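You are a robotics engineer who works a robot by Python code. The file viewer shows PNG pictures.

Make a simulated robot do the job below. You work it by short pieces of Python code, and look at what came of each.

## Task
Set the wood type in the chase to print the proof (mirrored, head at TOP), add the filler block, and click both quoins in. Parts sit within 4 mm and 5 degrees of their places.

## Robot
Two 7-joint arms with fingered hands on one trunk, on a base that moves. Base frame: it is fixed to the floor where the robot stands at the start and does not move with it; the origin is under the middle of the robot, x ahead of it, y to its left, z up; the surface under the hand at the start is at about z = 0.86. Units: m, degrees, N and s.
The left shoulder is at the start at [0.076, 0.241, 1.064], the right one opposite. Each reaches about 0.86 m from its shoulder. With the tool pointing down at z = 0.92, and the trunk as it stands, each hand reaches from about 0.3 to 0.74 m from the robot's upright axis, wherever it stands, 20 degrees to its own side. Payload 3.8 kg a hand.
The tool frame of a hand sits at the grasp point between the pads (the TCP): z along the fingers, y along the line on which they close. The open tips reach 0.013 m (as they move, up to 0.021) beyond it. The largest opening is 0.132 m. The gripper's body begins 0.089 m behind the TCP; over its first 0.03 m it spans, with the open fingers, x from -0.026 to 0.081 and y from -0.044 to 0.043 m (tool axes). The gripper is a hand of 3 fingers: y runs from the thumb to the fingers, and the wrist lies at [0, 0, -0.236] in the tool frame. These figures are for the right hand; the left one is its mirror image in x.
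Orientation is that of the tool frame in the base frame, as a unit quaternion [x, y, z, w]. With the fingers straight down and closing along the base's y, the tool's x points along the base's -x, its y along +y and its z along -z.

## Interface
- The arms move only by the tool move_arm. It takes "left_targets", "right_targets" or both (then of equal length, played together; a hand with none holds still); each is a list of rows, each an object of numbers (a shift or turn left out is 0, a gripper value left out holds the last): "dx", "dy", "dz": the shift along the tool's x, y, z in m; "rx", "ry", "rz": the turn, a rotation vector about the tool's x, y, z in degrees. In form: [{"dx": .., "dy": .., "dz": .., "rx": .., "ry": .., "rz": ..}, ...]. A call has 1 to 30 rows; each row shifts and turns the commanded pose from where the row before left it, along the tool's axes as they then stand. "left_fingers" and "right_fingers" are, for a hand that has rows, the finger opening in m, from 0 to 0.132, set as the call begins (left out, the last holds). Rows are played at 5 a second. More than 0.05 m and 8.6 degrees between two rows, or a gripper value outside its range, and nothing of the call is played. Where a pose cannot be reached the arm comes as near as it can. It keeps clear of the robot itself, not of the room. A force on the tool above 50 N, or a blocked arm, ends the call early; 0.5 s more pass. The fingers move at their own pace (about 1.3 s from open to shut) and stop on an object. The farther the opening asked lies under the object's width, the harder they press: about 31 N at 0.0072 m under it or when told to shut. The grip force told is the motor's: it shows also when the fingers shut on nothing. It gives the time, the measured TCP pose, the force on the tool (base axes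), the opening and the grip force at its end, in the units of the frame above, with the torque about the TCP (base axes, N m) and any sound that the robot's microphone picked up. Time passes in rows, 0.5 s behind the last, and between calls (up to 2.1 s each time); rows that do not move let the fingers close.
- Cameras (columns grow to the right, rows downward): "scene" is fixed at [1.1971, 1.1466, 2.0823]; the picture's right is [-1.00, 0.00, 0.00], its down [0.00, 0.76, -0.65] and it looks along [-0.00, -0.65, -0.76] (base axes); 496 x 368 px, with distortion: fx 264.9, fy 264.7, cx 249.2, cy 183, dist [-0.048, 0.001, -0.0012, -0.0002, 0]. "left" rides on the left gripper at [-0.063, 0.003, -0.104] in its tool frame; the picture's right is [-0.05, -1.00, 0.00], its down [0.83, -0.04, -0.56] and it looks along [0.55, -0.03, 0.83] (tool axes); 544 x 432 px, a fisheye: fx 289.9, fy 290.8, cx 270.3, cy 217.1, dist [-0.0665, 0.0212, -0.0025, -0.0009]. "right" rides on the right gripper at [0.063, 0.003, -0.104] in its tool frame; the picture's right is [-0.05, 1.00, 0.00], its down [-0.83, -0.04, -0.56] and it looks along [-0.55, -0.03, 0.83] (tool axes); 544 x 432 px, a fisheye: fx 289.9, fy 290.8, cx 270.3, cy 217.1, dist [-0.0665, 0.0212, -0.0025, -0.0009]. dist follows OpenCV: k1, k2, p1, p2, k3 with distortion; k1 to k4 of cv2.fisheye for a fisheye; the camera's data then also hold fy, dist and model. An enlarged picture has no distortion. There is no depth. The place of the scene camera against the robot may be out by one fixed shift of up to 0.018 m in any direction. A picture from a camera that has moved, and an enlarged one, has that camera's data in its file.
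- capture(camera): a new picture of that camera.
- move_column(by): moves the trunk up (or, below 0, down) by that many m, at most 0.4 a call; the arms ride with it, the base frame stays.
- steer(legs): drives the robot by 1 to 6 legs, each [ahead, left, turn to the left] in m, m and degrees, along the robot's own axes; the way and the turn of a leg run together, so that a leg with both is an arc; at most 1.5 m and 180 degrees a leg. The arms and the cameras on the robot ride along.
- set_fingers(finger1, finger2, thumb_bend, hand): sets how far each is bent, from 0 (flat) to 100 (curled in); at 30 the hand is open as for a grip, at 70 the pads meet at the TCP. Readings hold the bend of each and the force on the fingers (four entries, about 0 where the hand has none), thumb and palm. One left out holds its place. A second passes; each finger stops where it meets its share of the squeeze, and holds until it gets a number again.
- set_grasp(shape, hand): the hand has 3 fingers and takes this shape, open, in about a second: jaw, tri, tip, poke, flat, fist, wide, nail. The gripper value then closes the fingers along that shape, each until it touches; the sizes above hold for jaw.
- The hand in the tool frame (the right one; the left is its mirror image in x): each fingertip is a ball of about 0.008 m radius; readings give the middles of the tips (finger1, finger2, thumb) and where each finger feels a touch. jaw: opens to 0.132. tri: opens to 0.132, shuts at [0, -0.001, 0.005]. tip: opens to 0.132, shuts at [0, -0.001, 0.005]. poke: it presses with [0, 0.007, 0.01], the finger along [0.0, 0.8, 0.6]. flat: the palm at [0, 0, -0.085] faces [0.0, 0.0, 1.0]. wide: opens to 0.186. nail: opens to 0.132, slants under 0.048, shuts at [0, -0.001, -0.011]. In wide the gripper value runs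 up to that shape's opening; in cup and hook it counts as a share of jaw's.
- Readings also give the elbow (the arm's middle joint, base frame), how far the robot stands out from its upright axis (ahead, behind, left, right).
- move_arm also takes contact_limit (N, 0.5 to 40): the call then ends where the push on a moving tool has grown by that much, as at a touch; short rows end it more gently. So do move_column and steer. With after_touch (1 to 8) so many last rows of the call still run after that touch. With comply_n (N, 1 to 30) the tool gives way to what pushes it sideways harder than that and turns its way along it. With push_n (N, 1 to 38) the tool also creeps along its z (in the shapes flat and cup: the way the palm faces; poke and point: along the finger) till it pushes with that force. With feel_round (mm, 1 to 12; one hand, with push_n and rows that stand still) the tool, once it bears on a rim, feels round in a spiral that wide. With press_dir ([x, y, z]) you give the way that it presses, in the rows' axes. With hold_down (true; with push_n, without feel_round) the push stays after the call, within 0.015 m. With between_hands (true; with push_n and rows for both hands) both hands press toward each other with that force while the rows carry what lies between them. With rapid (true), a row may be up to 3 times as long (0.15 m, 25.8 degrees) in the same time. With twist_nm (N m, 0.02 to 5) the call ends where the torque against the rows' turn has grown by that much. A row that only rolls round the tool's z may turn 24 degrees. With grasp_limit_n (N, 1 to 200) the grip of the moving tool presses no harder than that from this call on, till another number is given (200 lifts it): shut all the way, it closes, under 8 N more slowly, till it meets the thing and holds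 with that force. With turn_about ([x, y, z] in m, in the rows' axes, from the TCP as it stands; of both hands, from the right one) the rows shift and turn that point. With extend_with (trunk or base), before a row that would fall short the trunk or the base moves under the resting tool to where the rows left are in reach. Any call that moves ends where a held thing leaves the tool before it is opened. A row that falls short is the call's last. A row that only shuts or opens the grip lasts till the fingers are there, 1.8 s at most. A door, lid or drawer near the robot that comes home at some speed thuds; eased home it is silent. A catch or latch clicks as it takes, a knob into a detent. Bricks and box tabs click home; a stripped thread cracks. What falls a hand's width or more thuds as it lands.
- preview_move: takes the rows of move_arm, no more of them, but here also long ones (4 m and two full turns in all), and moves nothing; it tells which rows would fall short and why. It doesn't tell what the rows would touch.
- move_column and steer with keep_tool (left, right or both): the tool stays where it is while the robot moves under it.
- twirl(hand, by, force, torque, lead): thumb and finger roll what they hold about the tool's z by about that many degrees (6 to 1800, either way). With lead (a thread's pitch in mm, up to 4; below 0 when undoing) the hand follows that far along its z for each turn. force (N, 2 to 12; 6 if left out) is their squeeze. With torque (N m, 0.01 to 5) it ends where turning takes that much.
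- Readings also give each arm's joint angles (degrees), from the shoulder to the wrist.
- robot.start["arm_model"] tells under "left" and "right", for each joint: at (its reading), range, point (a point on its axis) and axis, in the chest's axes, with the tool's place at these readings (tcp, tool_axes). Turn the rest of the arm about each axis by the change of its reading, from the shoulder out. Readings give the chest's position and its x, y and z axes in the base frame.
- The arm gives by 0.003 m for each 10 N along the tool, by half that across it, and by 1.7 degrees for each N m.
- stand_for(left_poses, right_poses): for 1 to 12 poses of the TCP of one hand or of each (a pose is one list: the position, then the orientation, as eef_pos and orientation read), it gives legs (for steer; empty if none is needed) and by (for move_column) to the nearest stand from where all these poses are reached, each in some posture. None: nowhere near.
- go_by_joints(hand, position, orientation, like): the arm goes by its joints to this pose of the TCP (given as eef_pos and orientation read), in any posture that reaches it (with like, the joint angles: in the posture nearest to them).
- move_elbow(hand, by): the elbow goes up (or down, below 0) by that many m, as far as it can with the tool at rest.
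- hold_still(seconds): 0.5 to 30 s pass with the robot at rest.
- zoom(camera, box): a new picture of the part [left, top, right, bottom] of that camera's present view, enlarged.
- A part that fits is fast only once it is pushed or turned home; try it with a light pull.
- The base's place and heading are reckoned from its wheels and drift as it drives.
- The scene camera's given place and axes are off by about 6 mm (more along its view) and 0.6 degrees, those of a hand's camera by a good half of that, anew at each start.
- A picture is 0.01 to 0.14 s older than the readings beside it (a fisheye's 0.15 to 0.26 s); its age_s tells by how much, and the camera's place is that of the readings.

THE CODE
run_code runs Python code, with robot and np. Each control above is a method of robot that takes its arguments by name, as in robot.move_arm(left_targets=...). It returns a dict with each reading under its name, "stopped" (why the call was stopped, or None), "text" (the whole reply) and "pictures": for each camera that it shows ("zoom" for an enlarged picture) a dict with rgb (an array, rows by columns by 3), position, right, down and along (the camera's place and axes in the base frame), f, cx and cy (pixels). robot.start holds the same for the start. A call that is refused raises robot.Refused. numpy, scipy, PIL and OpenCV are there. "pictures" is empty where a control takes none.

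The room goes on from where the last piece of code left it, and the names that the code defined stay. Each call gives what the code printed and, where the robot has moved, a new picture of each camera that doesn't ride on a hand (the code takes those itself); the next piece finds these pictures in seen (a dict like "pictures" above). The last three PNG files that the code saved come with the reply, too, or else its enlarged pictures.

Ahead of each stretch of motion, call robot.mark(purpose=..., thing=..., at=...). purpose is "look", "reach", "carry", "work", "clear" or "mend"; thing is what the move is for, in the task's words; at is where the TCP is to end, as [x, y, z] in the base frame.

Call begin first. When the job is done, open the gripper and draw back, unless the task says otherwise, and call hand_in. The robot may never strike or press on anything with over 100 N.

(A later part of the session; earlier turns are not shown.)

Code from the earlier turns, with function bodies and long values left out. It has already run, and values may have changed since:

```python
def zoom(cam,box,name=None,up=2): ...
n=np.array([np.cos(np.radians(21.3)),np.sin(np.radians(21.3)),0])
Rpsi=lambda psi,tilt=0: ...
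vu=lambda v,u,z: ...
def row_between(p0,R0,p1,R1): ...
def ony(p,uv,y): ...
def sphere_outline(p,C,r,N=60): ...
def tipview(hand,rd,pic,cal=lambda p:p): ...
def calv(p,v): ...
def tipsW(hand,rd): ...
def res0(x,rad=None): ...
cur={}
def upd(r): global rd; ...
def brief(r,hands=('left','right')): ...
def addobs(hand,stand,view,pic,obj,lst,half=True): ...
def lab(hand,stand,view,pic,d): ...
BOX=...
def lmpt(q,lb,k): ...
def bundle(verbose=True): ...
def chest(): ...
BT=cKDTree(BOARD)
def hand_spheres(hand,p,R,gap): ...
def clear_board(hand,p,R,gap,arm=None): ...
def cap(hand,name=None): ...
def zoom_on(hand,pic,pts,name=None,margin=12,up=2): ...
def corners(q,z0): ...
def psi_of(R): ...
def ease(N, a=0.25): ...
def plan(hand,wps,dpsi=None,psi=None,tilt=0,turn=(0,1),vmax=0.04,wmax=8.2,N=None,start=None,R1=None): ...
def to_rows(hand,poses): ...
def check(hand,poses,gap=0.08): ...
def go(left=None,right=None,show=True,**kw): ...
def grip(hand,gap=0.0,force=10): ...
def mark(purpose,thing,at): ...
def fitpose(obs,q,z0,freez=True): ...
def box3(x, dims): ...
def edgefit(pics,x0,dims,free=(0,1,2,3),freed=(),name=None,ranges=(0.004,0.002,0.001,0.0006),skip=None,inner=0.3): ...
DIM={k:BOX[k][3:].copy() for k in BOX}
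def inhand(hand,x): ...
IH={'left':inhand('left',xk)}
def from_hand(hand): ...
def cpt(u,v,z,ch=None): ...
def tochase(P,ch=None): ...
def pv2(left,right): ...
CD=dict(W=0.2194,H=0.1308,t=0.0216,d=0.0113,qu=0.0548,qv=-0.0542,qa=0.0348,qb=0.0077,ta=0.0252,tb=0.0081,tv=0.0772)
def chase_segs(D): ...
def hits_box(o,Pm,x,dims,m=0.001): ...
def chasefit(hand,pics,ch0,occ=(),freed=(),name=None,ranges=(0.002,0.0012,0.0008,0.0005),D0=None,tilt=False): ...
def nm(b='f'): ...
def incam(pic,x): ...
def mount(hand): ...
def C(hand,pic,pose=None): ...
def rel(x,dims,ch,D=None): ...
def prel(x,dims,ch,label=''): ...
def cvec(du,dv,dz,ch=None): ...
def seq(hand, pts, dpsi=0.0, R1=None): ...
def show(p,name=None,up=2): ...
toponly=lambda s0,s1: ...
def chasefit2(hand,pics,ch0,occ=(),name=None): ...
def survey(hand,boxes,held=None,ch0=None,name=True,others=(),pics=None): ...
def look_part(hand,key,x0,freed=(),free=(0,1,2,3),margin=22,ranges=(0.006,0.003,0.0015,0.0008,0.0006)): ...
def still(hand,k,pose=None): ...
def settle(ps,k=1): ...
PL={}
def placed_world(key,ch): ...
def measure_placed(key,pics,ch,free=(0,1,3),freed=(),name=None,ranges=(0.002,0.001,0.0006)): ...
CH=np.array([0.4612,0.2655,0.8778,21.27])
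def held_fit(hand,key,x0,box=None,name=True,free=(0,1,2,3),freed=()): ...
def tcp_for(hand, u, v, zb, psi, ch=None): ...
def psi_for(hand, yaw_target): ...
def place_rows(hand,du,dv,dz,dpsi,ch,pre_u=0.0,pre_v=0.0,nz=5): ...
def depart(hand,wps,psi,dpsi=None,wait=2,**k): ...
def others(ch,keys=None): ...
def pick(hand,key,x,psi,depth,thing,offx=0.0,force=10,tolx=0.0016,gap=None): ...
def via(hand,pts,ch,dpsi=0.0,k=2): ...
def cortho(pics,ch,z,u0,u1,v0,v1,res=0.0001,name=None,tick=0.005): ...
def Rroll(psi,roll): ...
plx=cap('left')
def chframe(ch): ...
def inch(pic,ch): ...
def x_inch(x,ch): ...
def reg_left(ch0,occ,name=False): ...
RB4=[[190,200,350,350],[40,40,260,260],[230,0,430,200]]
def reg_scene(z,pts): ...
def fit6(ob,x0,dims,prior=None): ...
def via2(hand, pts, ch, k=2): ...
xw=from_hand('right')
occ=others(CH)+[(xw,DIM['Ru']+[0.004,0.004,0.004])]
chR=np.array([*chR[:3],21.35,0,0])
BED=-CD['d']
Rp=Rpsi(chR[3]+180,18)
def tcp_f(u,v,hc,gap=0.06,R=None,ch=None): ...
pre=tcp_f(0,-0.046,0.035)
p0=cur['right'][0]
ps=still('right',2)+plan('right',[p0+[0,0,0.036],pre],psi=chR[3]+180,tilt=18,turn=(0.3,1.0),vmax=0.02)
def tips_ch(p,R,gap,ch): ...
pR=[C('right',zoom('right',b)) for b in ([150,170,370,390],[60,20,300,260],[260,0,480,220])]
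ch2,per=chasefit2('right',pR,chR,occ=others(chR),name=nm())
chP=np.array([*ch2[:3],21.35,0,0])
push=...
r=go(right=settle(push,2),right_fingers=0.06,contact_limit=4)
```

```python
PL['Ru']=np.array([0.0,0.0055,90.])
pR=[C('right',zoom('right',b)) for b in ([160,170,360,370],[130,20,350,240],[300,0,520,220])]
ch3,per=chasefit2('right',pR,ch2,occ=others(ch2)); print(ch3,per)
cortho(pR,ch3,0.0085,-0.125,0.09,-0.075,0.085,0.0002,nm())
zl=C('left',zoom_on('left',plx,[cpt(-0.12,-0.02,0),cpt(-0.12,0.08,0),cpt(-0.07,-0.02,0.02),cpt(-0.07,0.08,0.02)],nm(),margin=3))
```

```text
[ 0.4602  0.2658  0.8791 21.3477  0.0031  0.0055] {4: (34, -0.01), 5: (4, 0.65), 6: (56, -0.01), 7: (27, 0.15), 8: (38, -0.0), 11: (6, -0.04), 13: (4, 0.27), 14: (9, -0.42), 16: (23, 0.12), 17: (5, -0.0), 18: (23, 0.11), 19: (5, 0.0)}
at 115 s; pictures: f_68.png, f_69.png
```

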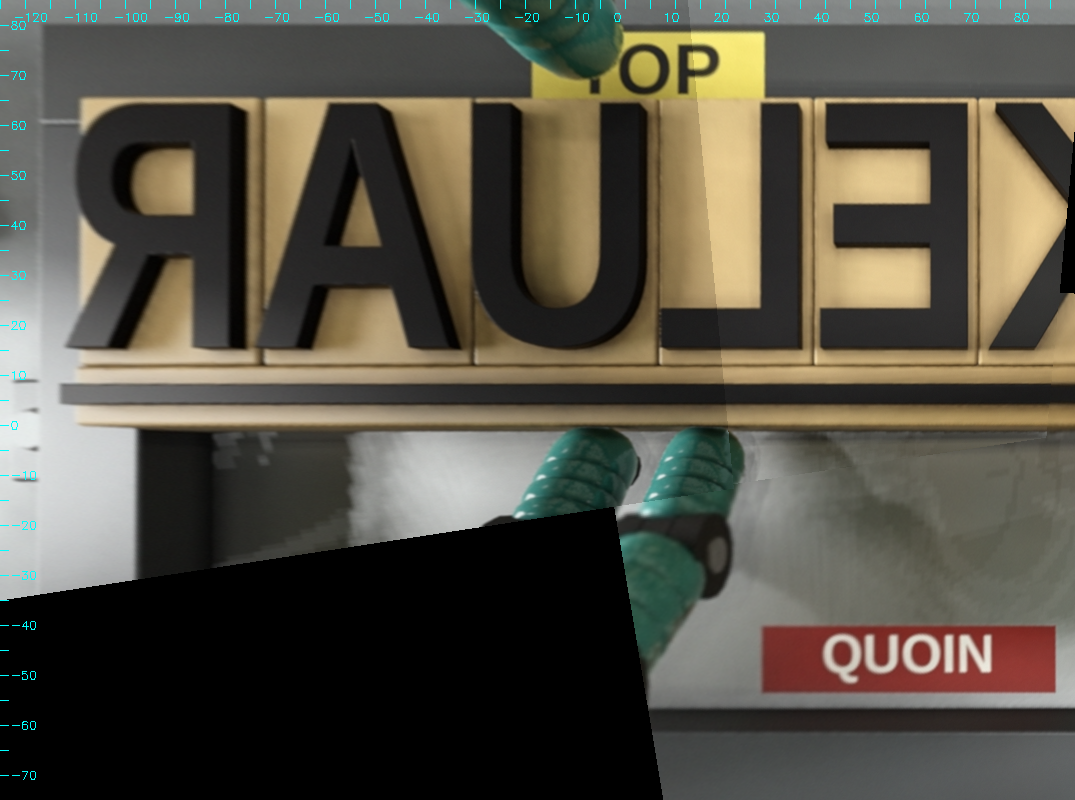

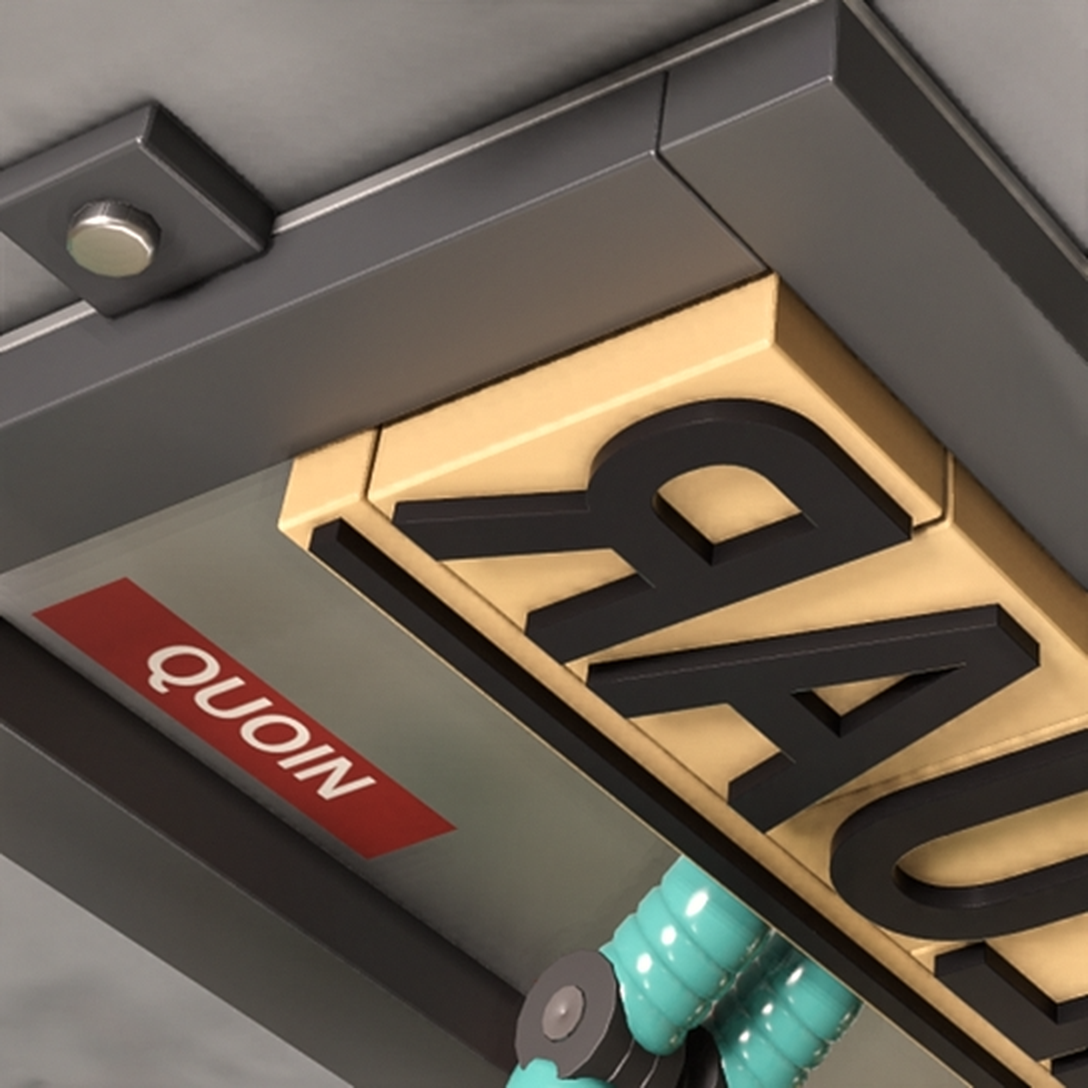

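```python
PL.update(K=np.array([0.0901,0.0387,0.]),E=np.array([0.054,0.0387,0.]),L=np.array([0.022,0.0387,0.]),U=np.array([-0.0118,0.0387,0.]),A=np.array([-0.0515,0.0387,0.]),R=np.array([-0.091,0.0387,0.]),Ru=np.array([-0.0003,0.006,90.]))
ar=BOX['Ar']; Ah=np.array([ar[0],ar[1]-0.0015,0.925]); p0=cur['right'][0]
psR=settle(plan('right',[p0-n*0.008+[0,0,0.004],p0-n*0.008+[0,0,0.06],vu(0.585,0.3,0.96),Ah+[0,0,0.025],Ah],psi=ar[2]+90,turn=(0.12,0.9),vmax=0.04),2); check('right',psR,0.06)
print([tips_ch(p,R,0.06,chP)[0].tolist() for p,R in psR[:5]])
mark('reach','arrow block',[Ah[0],Ah[1],0.884])
r=go(right=psR)
cap('right',nm('r'))
xAr,dAr,_=look_part('right','Ar',np.array([ar[0],ar[1]-0.0015,0.8642,ar[2],0,0]),free=(0,1,3),freed=(0,1),margin=8)
```

```text
right 19 rows; max step 0.038, turn 8.1; board clearance 0.062; ik err 0.0; q end [105.  88. -68.  99. 101. -93. -49.] | every row is in reach
[[-1.1, -11.5, 8.3], [-1.1, -14.5, 33.0], [24.6, -11.8, 54.6], [54.6, -8.1, 61.5], [82.9, -3.9, 65.5]]
t 118.9 stopped: None
  right [ 0.7002 -0.1192  0.9252] vu [0.6091 0.3654] psi 107.36 zaxis [ 0.0026 -0.0037] F [0.4, 0.6, 0.2] gap 0.06 grip 0.1 q [108.6, 88.7, -72.8, 100.0, 101.9, -91.6, -48.7]
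  > right joints allow a turn about the tool's z of: [220.0, -120.0]
Ar [ 0.6989 -0.1165  0.8642 17.612   0.      0.    ] [0.1288 0.0417 0.0198] (100, 0.019)
at 119 s; pictures: scene, r_70.png, f_71.png
```

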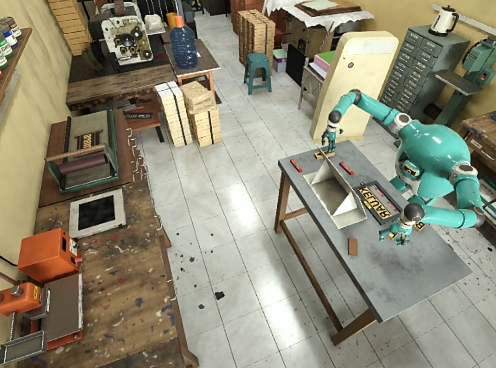

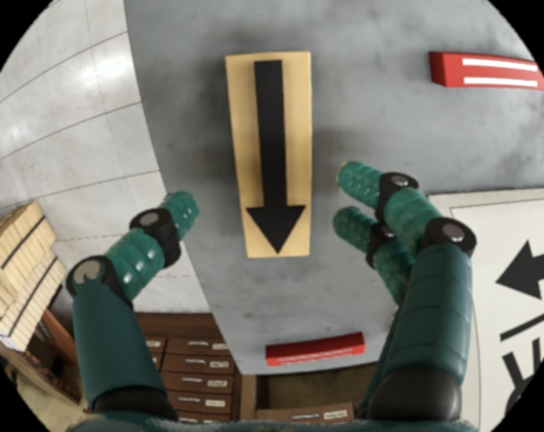

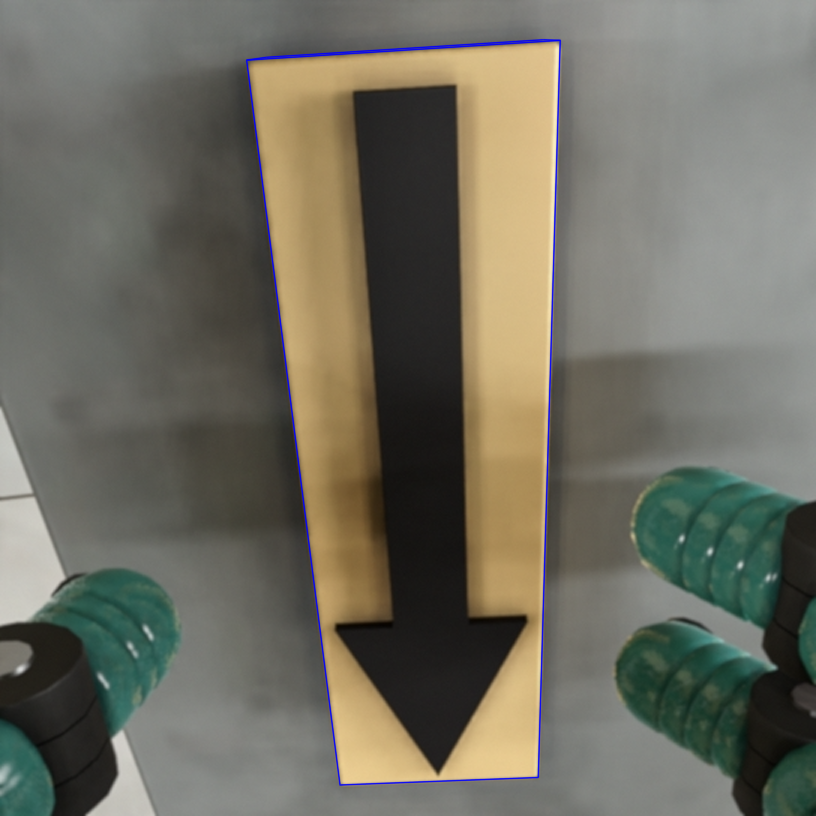

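```python
DIM['Ar']=dAr
xAr2=pick('right','Ar',xAr,xAr[3]+90,0.0205,'arrow block',offx=0.0,force=12,tolx=0.004)
```

```text
t 121.5 stopped: None
  right [ 0.698  -0.1129  0.8856] vu [0.6093 0.3587] psi 107.36 zaxis [ 0.0026 -0.0037] F [0.9, -0.2, 0.5] gap 0.06 grip 0.0 q [104.4, 87.7, -73.8, 101.8, 99.3, -86.6, -47.3]
  > right joints allow a turn about the tool's z of: [220.0, -120.0]
Ar [ 0.6985 -0.1149  0.8643 17.5849  0.      0.    ] [0.1288 0.0417 0.0198] (100, 0.029) in tool [ 0.0001 -0.002   0.0213] yaw 179.78
t 123.2 stopped: None
  right [ 0.6981 -0.1129  0.8854] vu [0.6094 0.3588] psi 107.36 zaxis [ 0.0046 -0.0033] F [-0.6, -0.3, 0.2] gap 0.038 grip 11.4 q [104.3, 87.7, -73.8, 101.8, 99.3, -86.6, -47.3]
  > right joints allow a turn about the tool's z of: [220.0, -120.0]
  tips [[0.0117, 0.0267, 0.0051], [-0.0119, 0.026, 0.0052], [0.0004, -0.0287, 0.0039]] ff [5.2, 5.2, 0.0, 0.0, 10.3, 0.0] T [0.02, 0.01, 0.02]
Ar [ 0.6983 -0.1139  0.8646 17.5268  0.      0.    ] [0.1288 0.0417 0.0198] (87, 0.047) in tool [ 0.0001 -0.0009  0.0208] yaw 179.83
at 123 s; pictures: scene, f_72.png
```

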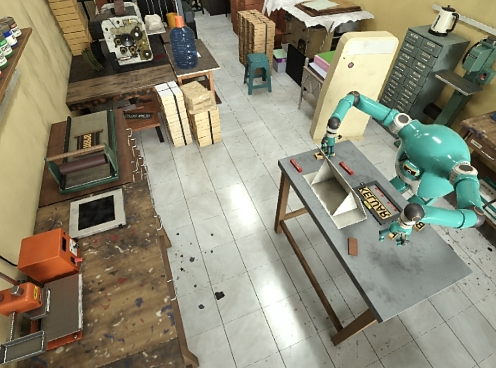

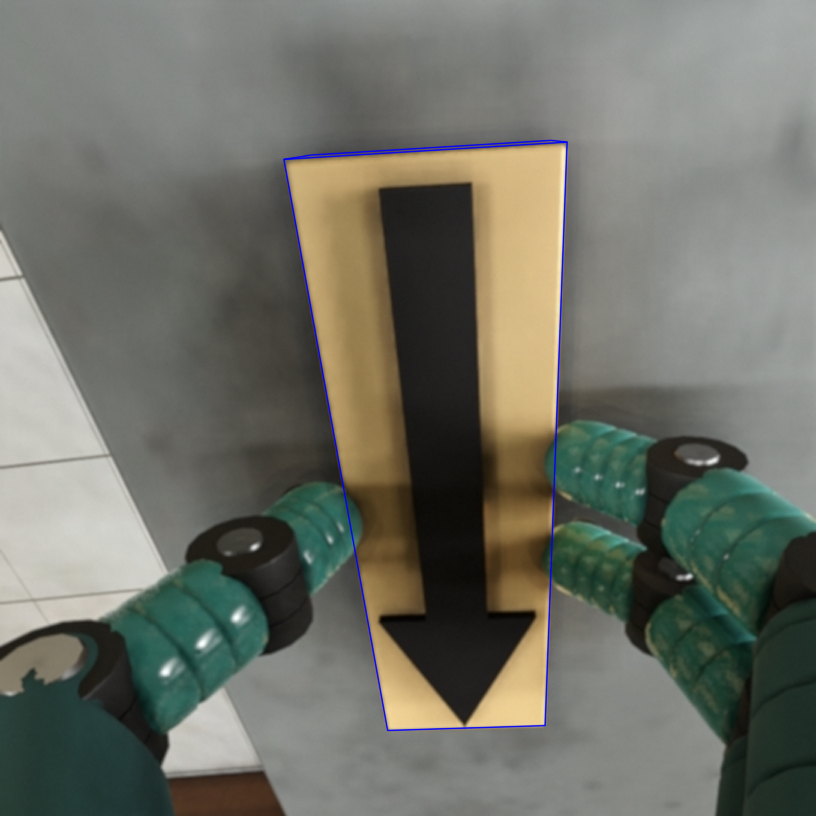

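```python
CH=np.array([0.4620,0.2655,0.8785,21.35])
psi=psi_for('right',CH[3]+90); print(psi)
hov=tcp_for('right',-0.1096+0.0644+0.004,-0.0655+0.02085+0.004,0.009,psi)
p0=cur['right'][0]
psR=settle(plan('right',[p0+[0,0,0.065],vu(0.50,0.25,0.955),hov+[0,0,0.045],hov],psi=psi,turn=(0.14,0.85),vmax=0.04),2); check('right',psR,0.04)
o,Rb=IH['right']; print('arrow to board',min(BT.query([p+R@(o+Rb@np.array([0.0644,b,0.02])) for b in (-0.021,0.021)])[0].min() for p,R in psR))
mark('carry','arrow block',hov-[0,0,0.017])
r=go(right=psR)
cap('right',nm('r'))
RB5=[[150,60,390,330],[40,40,260,260],[260,0,460,200]]
xh,ch,pics=survey('right',RB5,'Ar',others=others(CH))
```

```text
201.18448901338587
right 21 rows; max step 0.039, turn 8.0; board clearance 0.070; ik err 0.0; q end [125.  20. -73.  90.  98. -92. -82.] | every row is in reach
arrow to board 0.06971134588387076
t 127.5 stopped: None
  right [0.406  0.2855 0.9118] vu [ 0.482  -0.1185] psi 201.44 zaxis [-0.0055  0.0062] F [-0.3, 0.0, -1.1] gap 0.0375 grip 11.8 q [124.9, 19.7, -72.4, 90.7, 97.9, -91.9, -81.5]
  > right joints allow a turn about the tool's z of: [280.0, -90.0]
held [  0.4066   0.2857   0.891  111.5592   0.4238  -0.2528] (85, 0.185) shift mm [-0.19 -0.16 -0.05]
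chase [ 0.4621  0.265   0.8798 21.4474  0.0002  0.0102] {4: (58, -0.01), 6: (57, 0.01), 7: (11, 0.12), 13: (3, 0.08), 14: (16, -0.41), 15: (3, -0.01), 16: (18, 0.11), 18: (18, 0.04)}
Ar u0=-104.0 u1=24.9 v0=-65.1 v1=-23.1 z=11.7 yaw=0.1
at 128 s; pictures: scene, r_73.png, f_74.png
```

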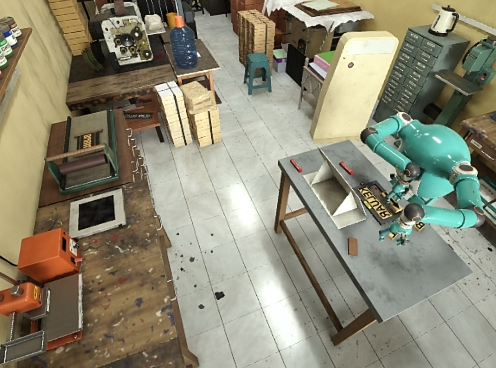

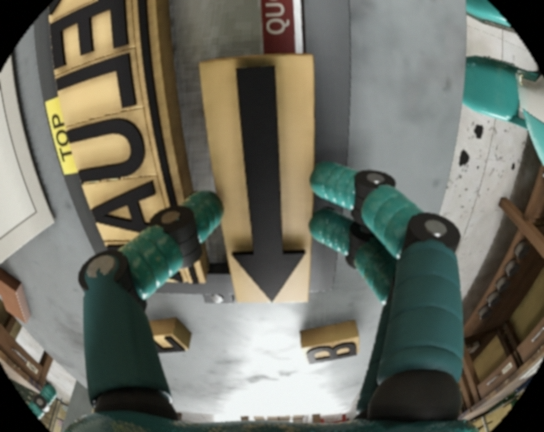

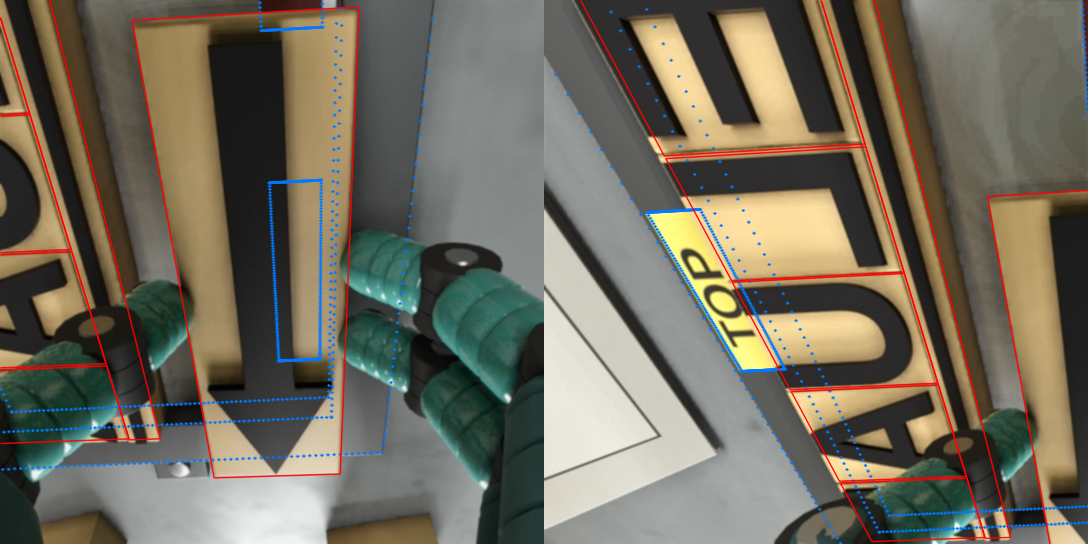

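```python
ps=via2('right',[(-0.3,1.8,-1.5,-0.1),(-0.8,3.2,-5,-0.2),(-1.3,3.6,-9,-0.3),(-1.6,3.6,-13,-0.3),(-2,3.6,-16.7,-0.3),(-2.8,3.2,-19,-0.3),(-4,2.7,-19.1,-0.3),(-5.1,2.4,-19.1,-0.3),(-5.8,2.3,-19.1,-0.3)],ch)
r=go(right=ps,contact_limit=3); print(r['right_finger forces'],r.get('right_touch'))
xh,ch,pics=survey('right',RB5,'Ar',ch0=ch,others=others(ch),name=False)
zl=C('left',zoom_on('left',plx,[cpt(-0.13,-0.08,0),cpt(-0.13,0.01,0),cpt(-0.02,-0.07,0.03),cpt(-0.02,0.01,0.03)],nm(),margin=3))
```

```text
t 129.9 stopped: None
  right [0.4069 0.2918 0.891 ] vu [ 0.4851 -0.1241] psi 201.44 zaxis [-0.0055  0.0062] F [0.7, -1.7, -0.9] gap 0.0375 grip 11.7 q [123.3, 18.4, -73.7, 89.6, 95.9, -90.7, -81.9]
  > right joints allow a turn about the tool's z of: [290.0, -90.0]
[5.4, 4.8, 0.0, 0.0, 9.6, 0.0] [[0.0119, 0.021, 0.0057], [-0.012, 0.0209, 0.0044], [-0.0003, -0.0211, 0.007]]
held [  0.4076   0.2919   0.8702 111.4622   0.4238  -0.2528] (85, 0.121) shift mm [-0.15 -0.28 -0.15]
chase [ 0.4621  0.2655  0.8775 21.4812  0.0014  0.0088] {4: (53, -0.0), 6: (45, 0.01), 7: (10, 0.1), 13: (1, 0.17), 14: (16, -0.46), 15: (1, -0.43), 16: (15, 0.08), 18: (15, 0.05)}
Ar u0=-108.9 u1=19.9 v0=-62.0 v1=-20.2 z=-6.9 yaw=-0.0
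at 130 s; pictures: scene, f_75.png
```

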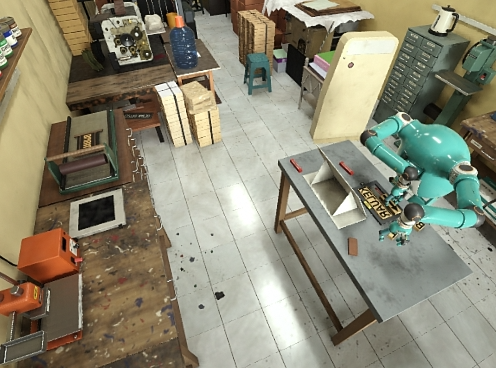

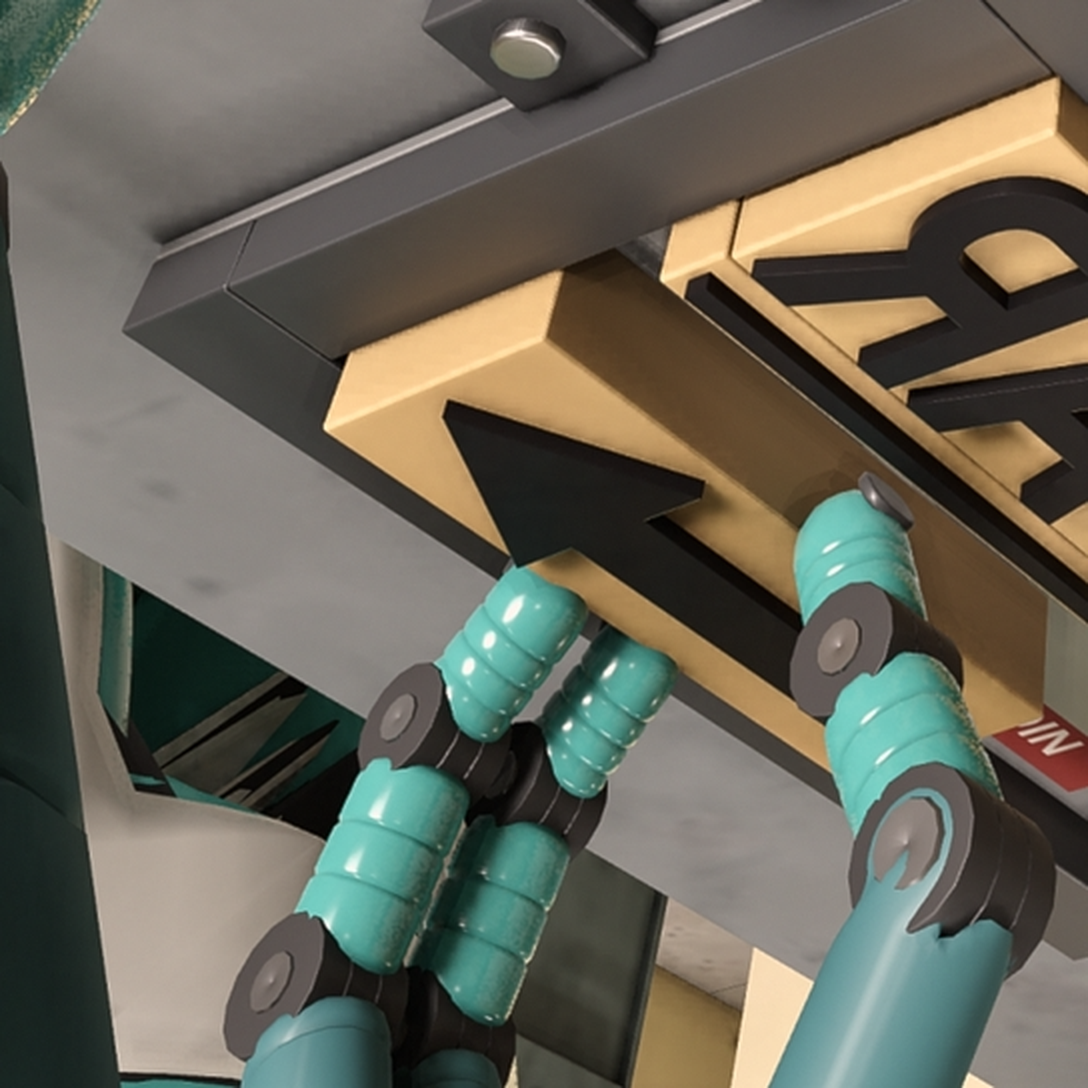

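```python
def push_rows(hand,ch,gap,pts):
    # pts: (u, v of the finger centres, height of them over the bed, tilt), in mm and degrees
    psi=psi_of(cur[hand][1]); out=[]
    for u,v,hc,tl in pts:
        R=Rpsi(psi,tl); out.append((cpt(u/1000,v/1000,BED+hc/1000,ch)-R@np.array([0,gap/2+0.008,0.005]),R))
    return out
chP=np.array([*ch[:3],21.4,0,0]); chP[2]-=0.0004
f0=(tochase(cur['right'][0]+cur['right'][1]@np.array([0,0.031,0.005]),chP)-[0,0,BED])*1000; print(f0)
u0,v0,h0=f0
pts=[(u0+0.3,v0-0.5,h0,0),(u0+0.4,v0-1,h0,0),(u0+0.4,v0-1,h0+1,4),(u0+0.4,v0-1,h0+2,9),(u0+0.4,v0,h0+2.4,13),(u0+0.4,v0+3,h0+2.4,15),(u0+0.4,-65,h0+2,15),(u0+0.4,-60.5,21,15),(u0+0.4,-56.5,19.6,15),(u0+0.4,-53.3,18.6,15),(u0+0.4,-51,18,15),(u0+0.4,-49.3,18,15),(u0+0.4,-48,18,15),(u0+0.4,-47,18,15)]
ps=push_rows('right',chP,0.046,pts); check('right',ps,0.046)
print([tips_ch(p,R,0.046,chP)[1].tolist() for p,R in ps])
mark('work','arrow block',ps[-1][0])
r=go(right=settle(ps,2),right_fingers=0.046,contact_limit=4); print(r['right_finger forces'],r.get('right_touch'))
cap('right',nm('r'))
zl=C('left',zoom_on('left',plx,[cpt(-0.13,-0.08,0),cpt(-0.13,0.01,0),cpt(-0.02,-0.07,0.03),cpt(-0.02,0.01,0.03)],nm(),margin=3))
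```

```text
[-44.6414 -72.8048  20.264 ]
right 14 rows; max step 0.005, turn 5.0; board clearance 0.103; ik err 0.0; q end [127.  19. -78.  96.  85. -90. -75.] | every row is in reach
[[-44.4, -11.3, 13.3], [-44.3, -11.8, 13.3], [-44.3, -12.0, 18.6], [-44.3, -12.7, 25.0], [-44.3, -12.6, 29.6], [-44.3, -10.2, 31.7], [-44.3, -5.4, 31.3], [-44.3, -0.9, 30.0], [-44.3, 3.1, 28.6], [-44.3, 6.3, 27.6], [-44.3, 8.6, 27.0], [-44.3, 10.3, 27.0], [-44.3, 11.6, 27.0], [-44.3, 12.6, 27.0]]
t 133.6 stopped: None
  right [0.4277 0.301  0.8977] vu [ 0.5078 -0.1251] psi 201.38 zaxis [0.2381 0.092 ] F [-2.9, -0.2, 0.3] gap 0.0466 grip 0.1 q [127.4, 18.5, -77.5, 95.8, 85.1, -90.2, -74.9]
  > right joints allow a turn about the tool's z of: [250.0, -90.0]
[1.2, 1.7, 0.1, 0.0, 0.0, 0.0] [[0.0107, 0.0255, 0.0085], [-0.0117, 0.0253, 0.0076], None]
at 134 s; pictures: scene, r_76.png, f_77.png
```

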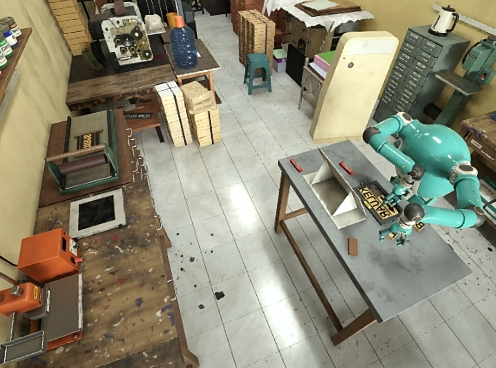

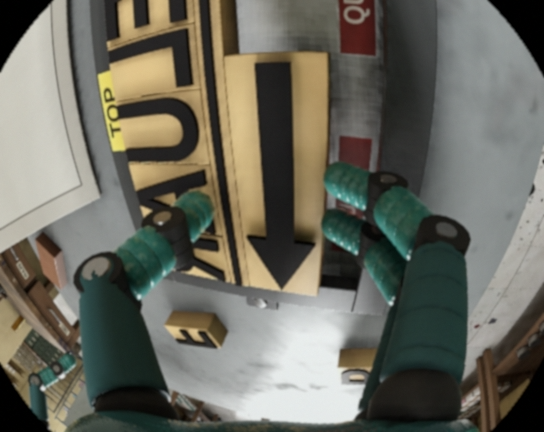

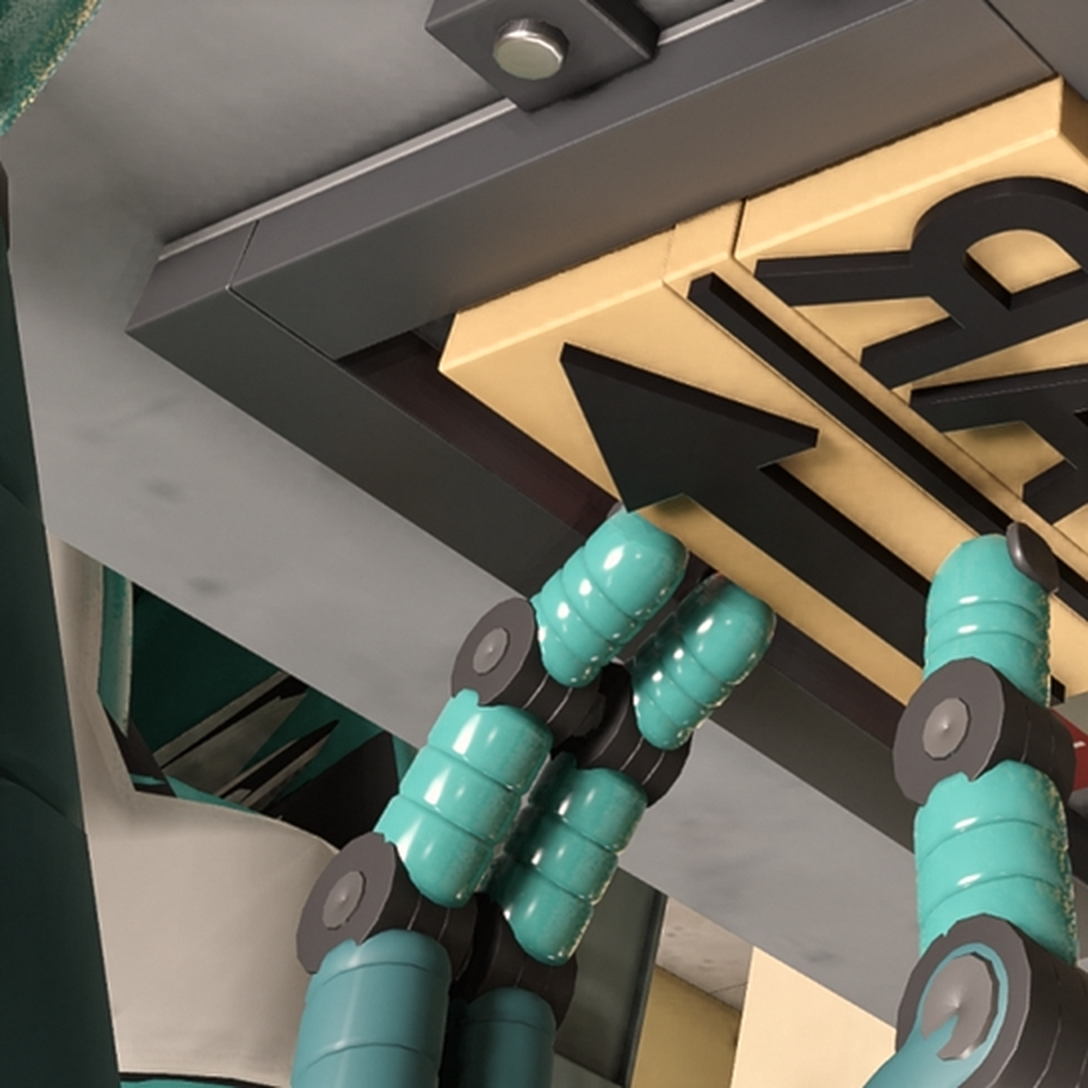

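```python
PL['Ar']=np.array([-0.045,-0.021,90.])
pR=[C('right',zoom('right',b)) for b in ([190,20,410,240],[40,20,260,240],[200,180,400,380])]
ch3,per=chasefit2('right',pR,ch,occ=others(ch)); print(ch3,per)
cortho(pR,ch3,0.0085,-0.12,0.06,-0.09,0.02,0.00017,nm())
def pvpath(hand,pts,shift):
    p,R=cur[hand]; rows=[]
    for Pw,psi,tl in pts:
        p1=np.array(Pw)-n*shift; R1=Rpsi(psi,tl); rows.append(row_between(p,R,p1,R1)); p,R=p1,R1
    return robot.preview_move(**{hand+'_targets':rows})['text'].split('\n')[0].split(' | ')[0]
Fi=BOX['Fi']
for sh in (0.06,0.07):
    print(sh,'filler',pvpath('left',[([Fi[0],Fi[1],0.93],168.3,0),([Fi[0],Fi[1],0.88],168.3,0),([Fi[0],Fi[1],0.94],168.3,0)],sh))
    print(sh,'Q2',pvpath('right',[(vu(.6,.36,.96),201,0),([.899,-.013,.93],205,0),([.899,-.013,.88],205,0),([.899,-.013,.94],205,0)],sh))
    print(sh,'quoins',pvpath('right',[(cpt(0.055,-0.054,0.04),201,0),(cpt(0.055,-0.054,0.01),201,0),(cpt(-0.055,-0.054,0.04),201,0),(cpt(-0.055,-0.054,0.01),201,0),(cpt(-0.055,-0.075,0.01),201,0)],sh))
    # mirror of the left hand's filler push, tried with the right arm
    print(sh,'filler push mirrored',pvpath('right',[(vu(.485,0.056,.93),201,0),(vu(.485,0.056,.89),201,0),(vu(.485,0.056,.897),201,15)],sh))
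```

```text
[ 0.4609  0.2659  0.8779 21.3771  0.0035  0.0062] {4: (13, 0.0), 6: (60, 0.02), 7: (39, 0.0), 13: (2, 0.13), 14: (16, -0.39), 15: (2, -0.08), 16: (6, 0.05), 18: (7, 0.08), 19: (5, 0.01), 20: (5, 0.0), 21: (5, -0.03), 22: (1, 0.12)}
0.06 filler every row is in reach
0.06 Q2 every row is in reach
0.06 quoins every row is in reach
0.06 filler push mirrored every row is in reach
0.07 filler every row is in reach
0.07 Q2 every row is in reach
0.07 quoins every row is in reach
0.07 filler push mirrored every row is in reach
at 134 s; pictures: scene, f_78.png
```

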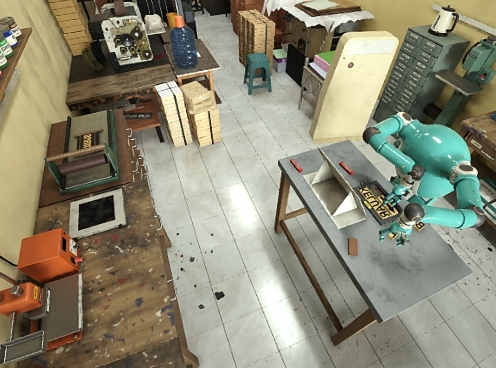

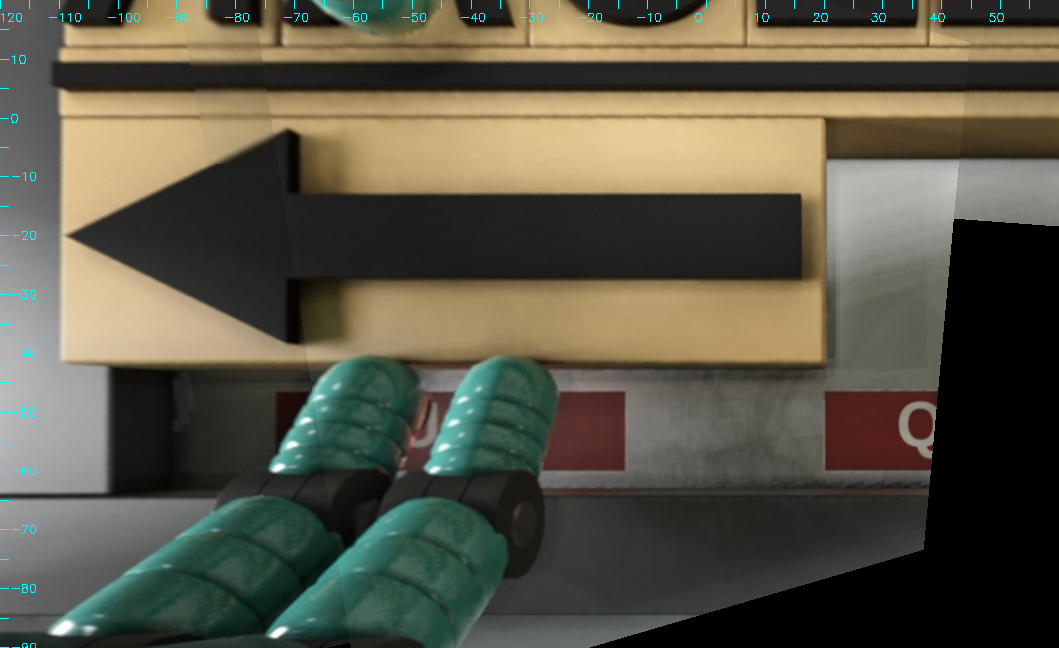

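```python
DIM['Ar']=np.array([0.1297,0.0416,0.0198]); PL['Ar']=np.array([-0.0447,-0.0208,90.])
adv=0.062; q1=BOX['Q1']
Q1h=np.array([q1[0],q1[1]-0.002,0.93])-n*adv; p0=cur['right'][0]
psR=plan('right',[p0-n*0.005+[0,0,0.003],p0-n*0.005+[0,0,0.055],Q1h+[0,0,0.025],Q1h],psi=q1[2]+90,turn=(0.15,0.9),vmax=0.04)
Fh=np.array([Fi[0],Fi[1],0.93])-n*adv
psL=plan('left',[Fh],psi=Fi[2]+270,N=len(psR))
check('left',psL,0.062); print(pv2(psL,psR)); print([tips_ch(p,R,0.046,chP)[0].tolist() for p,R in psR[:4]])
mark('reach','filler block',[Fi[0],Fi[1],0.881])
r=go(left=psL,right=psR,right_fingers=0.042)
```

```text
left 13 rows; max step 0.014, turn 0.1; board clearance 0.071; ik err 0.0; q end [115.  53. -71.  48. -88.  98. -12.] | every row is in reach
every row is in reach
[[-45.6, -50.9, 14.0], [-45.6, -52.7, 31.3], [-28.4, -53.7, 54.4], [9.7, -56.0, 62.9]]
t 136.7 stopped: None
  left [0.6193 0.5229 0.9306] vu [ 0.7669 -0.2622] psi 168.39 zaxis [-0.001   0.0044] F [0.0, -0.5, 1.5] gap 0.062 grip 0.0 q [114.3, 52.9, -70.9, 48.0, -88.5, 97.9, -12.2]
  right [ 0.5276 -0.0122  0.9317] vu [0.4871 0.203 ] psi 207.99 zaxis [0.0055 0.0014] F [-0.1, -0.4, 0.5] gap 0.0421 grip 0.0 q [108.6, 78.1, -62.5, 129.9, 104.8, -93.4, -108.2]
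  > left joints allow a turn about the tool's z of: [160.0, -180.0]
  > right joints allow a turn about the tool's z of: [280.0, -60.0]
at 137 s; pictures: scene
```

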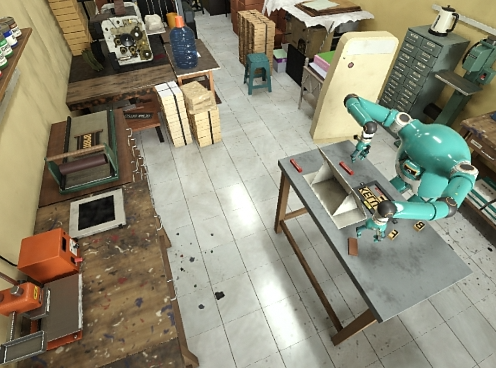

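```python
r=upd(robot.steer(legs=[[adv,0.0,0.0]])); brief(r); print(r['robot x, y, heading'],r['chest position'])
r=upd(robot.hold_still(seconds=0.5))
cap('left',nm('l')); cap('right',nm('r'))
xFi,dFi,_=look_part('left','Fi',np.array([Fi[0],Fi[1],0.8632,Fi[2],0,0]),free=(0,1,3),freed=(0,1),margin=10)
```

```text
t 138.2 stopped: None
  left [0.6766 0.5461 0.9301] vu [ 0.8288 -0.263 ] psi 168.39 zaxis [-0.001   0.0044] F [-0.8, -0.1, 0.5] gap 0.062 grip 0.0 q [114.3, 52.9, -70.9, 48.0, -88.5, 97.9, -12.2]
  right [0.5861 0.0103 0.9312] vu [0.5498 0.2033] psi 207.99 zaxis [ 0.0062 -0.0014] F [-1.0, -0.2, -0.3] gap 0.0421 grip 0.0 q [108.7, 77.9, -62.6, 129.9, 104.6, -93.6, -108.0]
[0.1539, 0.0422, 21.6] [0.1912, 0.056, 1.0784]
Fi [   0.6775    0.5448    0.8632 -101.8047    0.        0.    ] [0.0883 0.0415 0.0166] (136, 0.027)
at 139 s; pictures: scene, l_79.png, r_80.png, f_81.png
```

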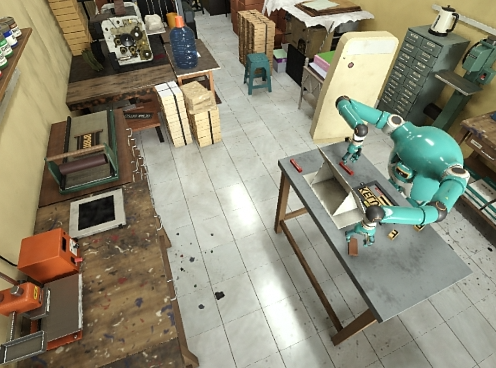

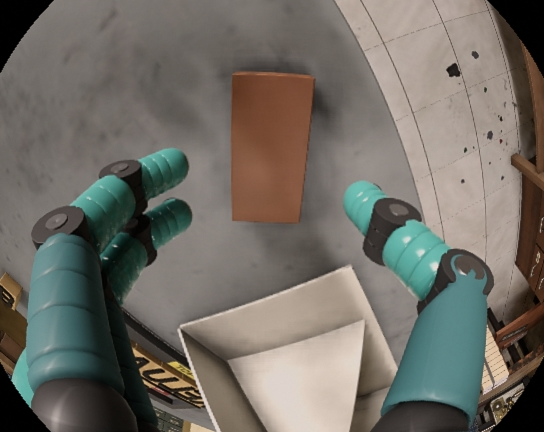

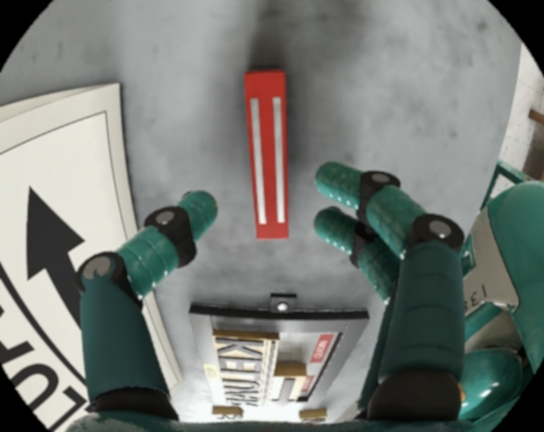

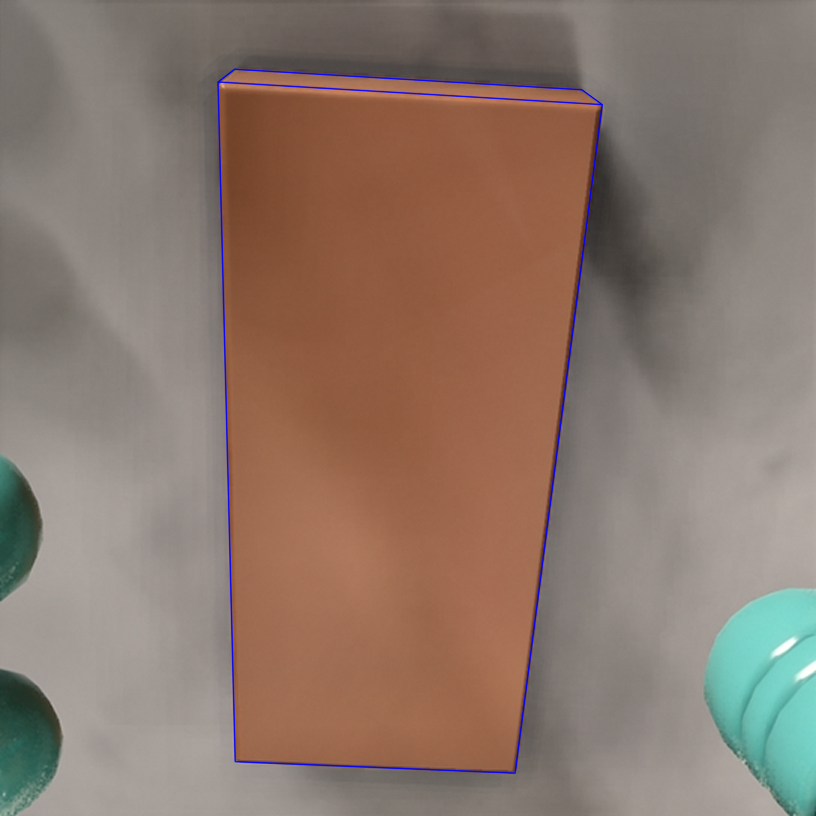

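```python
DIM['Fi']=dFi
xFi2=pick('left','Fi',xFi,xFi[3]+270,0.0172,'filler block',offx=0.0,force=11,tolx=0.004)
```

```text
t 141.8 stopped: None
  left [0.6791 0.5452 0.8816] vu [ 0.8308 -0.2613] psi 168.39 zaxis [-0.001   0.0044] F [-0.4, -0.1, 0.3] gap 0.062 grip 0.1 q [109.6, 52.4, -71.3, 50.0, -89.2, 93.2, -11.2]
  > left joints allow a turn about the tool's z of: [160.0, -180.0]
Fi [   0.6789    0.5457    0.8635 -101.7673    0.        0.    ] [0.0883 0.0415 0.0166] (136, 0.04) in tool [-0.0004  0.0003  0.0181] yaw 0.16
t 143.5 stopped: None
  left [0.6791 0.5453 0.8817] vu [ 0.8308 -0.2614] psi 168.39 zaxis [-0.001   0.0044] F [0.0, -0.4, -0.9] gap 0.0374 grip 11.6 q [109.6, 52.4, -71.3, 50.0, -89.2, 93.1, -11.2]
  > left joints allow a turn about the tool's z of: [160.0, -180.0]
  tips [[-0.0129, 0.0264, 0.0054], [0.0127, 0.0272, 0.0048], [0.0001, -0.0276, 0.0035]] ff [5.6, 5.4, 0.0, 0.0, 11.0, 0.0] T [0.01, -0.02, 0.0]
Fi [   0.6799    0.5456    0.8637 -102.165     0.        0.    ] [0.0883 0.0415 0.0166] (117, 0.06) in tool [-0.0003 -0.0008  0.018 ] yaw 0.56
at 144 s; pictures: scene, f_82.png
```

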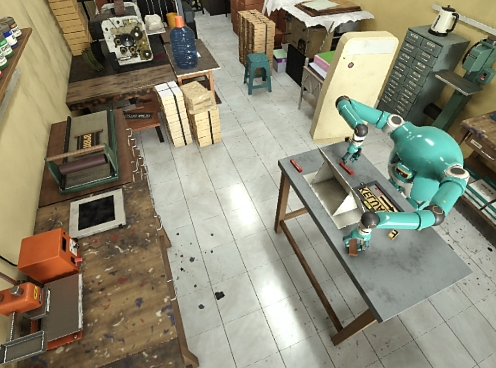

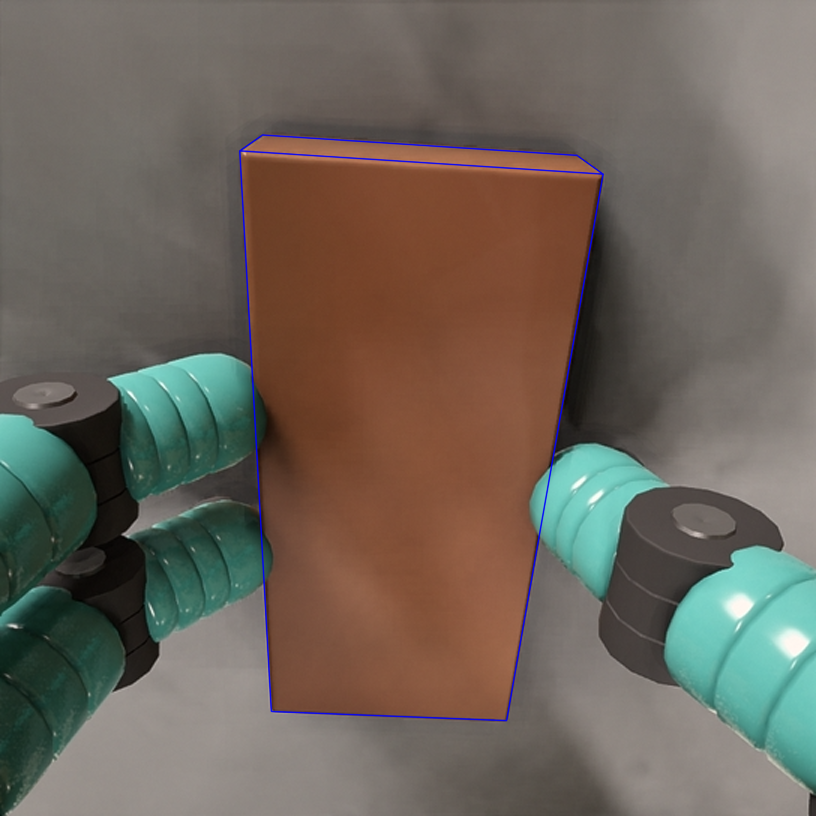

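```python
psi=psi_for('left',CH[3]-90); print(psi)
hov=tcp_for('left',0.0662,-0.0412,0.016,psi)
p0=cur['left'][0]
psL=settle(plan('left',[p0+[0,0,0.06]-n*0.005,vu(0.52,-0.27,0.955),hov+[0,0,0.04],hov],psi=psi,turn=(0.1,0.8),vmax=0.036),2); check('left',psL,0.04)
o,Rb=IH['left']; print('filler to board',min(BT.query([p+R@(o+Rb@np.array([a,b,0.016])) for a in (-.044,.044) for b in (-0.021,0.021)])[0].min() for p,R in psL))
s=robot.preview_move(left_targets=to_rows('left',psL))['text'].split('\n')[0]
if s.startswith('every'):
    mark('carry','filler block',hov-[0,0,0.022])
    r=go(left=psL)
    cap('left',nm('l'))
    LB5=[[150,60,390,300],[300,20,520,240],[100,0,300,200]]
    xh,ch,pics=survey('left',LB5,'Fi',others=others(CH))
```

```text
-158.09143935881127
left 21 rows; max step 0.035, turn 2.9; board clearance 0.069; ik err 0.0; q end [122.  48. -73. 129. -77.  87. 109.] | every row is in reach
filler to board 0.06848606310320153
t 147.8 stopped: None
  left [0.4436 0.1887 0.9147] vu [ 0.4818 -0.0147] psi 201.76 zaxis [-0.0022 -0.0033] F [0.2, -0.6, -0.8] gap 0.0376 grip 11.2 q [121.4, 48.4, -71.2, 129.8, -76.5, 88.5, 109.0]
  > left joints allow a turn about the tool's z of: [280.0, -80.0]
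held [  0.4447   0.1886   0.8967 -68.7054  -0.081   -0.363 ] (78, 0.053) shift mm [ 0.57 -0.63  0.09]
chase [ 0.4614  0.2676  0.8774 21.2288  0.0022  0.0093] {4: (47, -0.0), 6: (71, 0.01), 13: (2, 0.16), 14: (16, -0.37), 15: (2, -0.02), 16: (2, 0.05), 18: (3, -0.08), 19: (14, -0.02), 20: (4, 0.01), 21: (9, -0.09), 22: (24, 0.0)}
Fi u0=23.4 u1=111.8 v0=-65.0 v1=-23.3 z=19.5 yaw=0.1
at 148 s; pictures: scene, l_83.png, f_84.png
```

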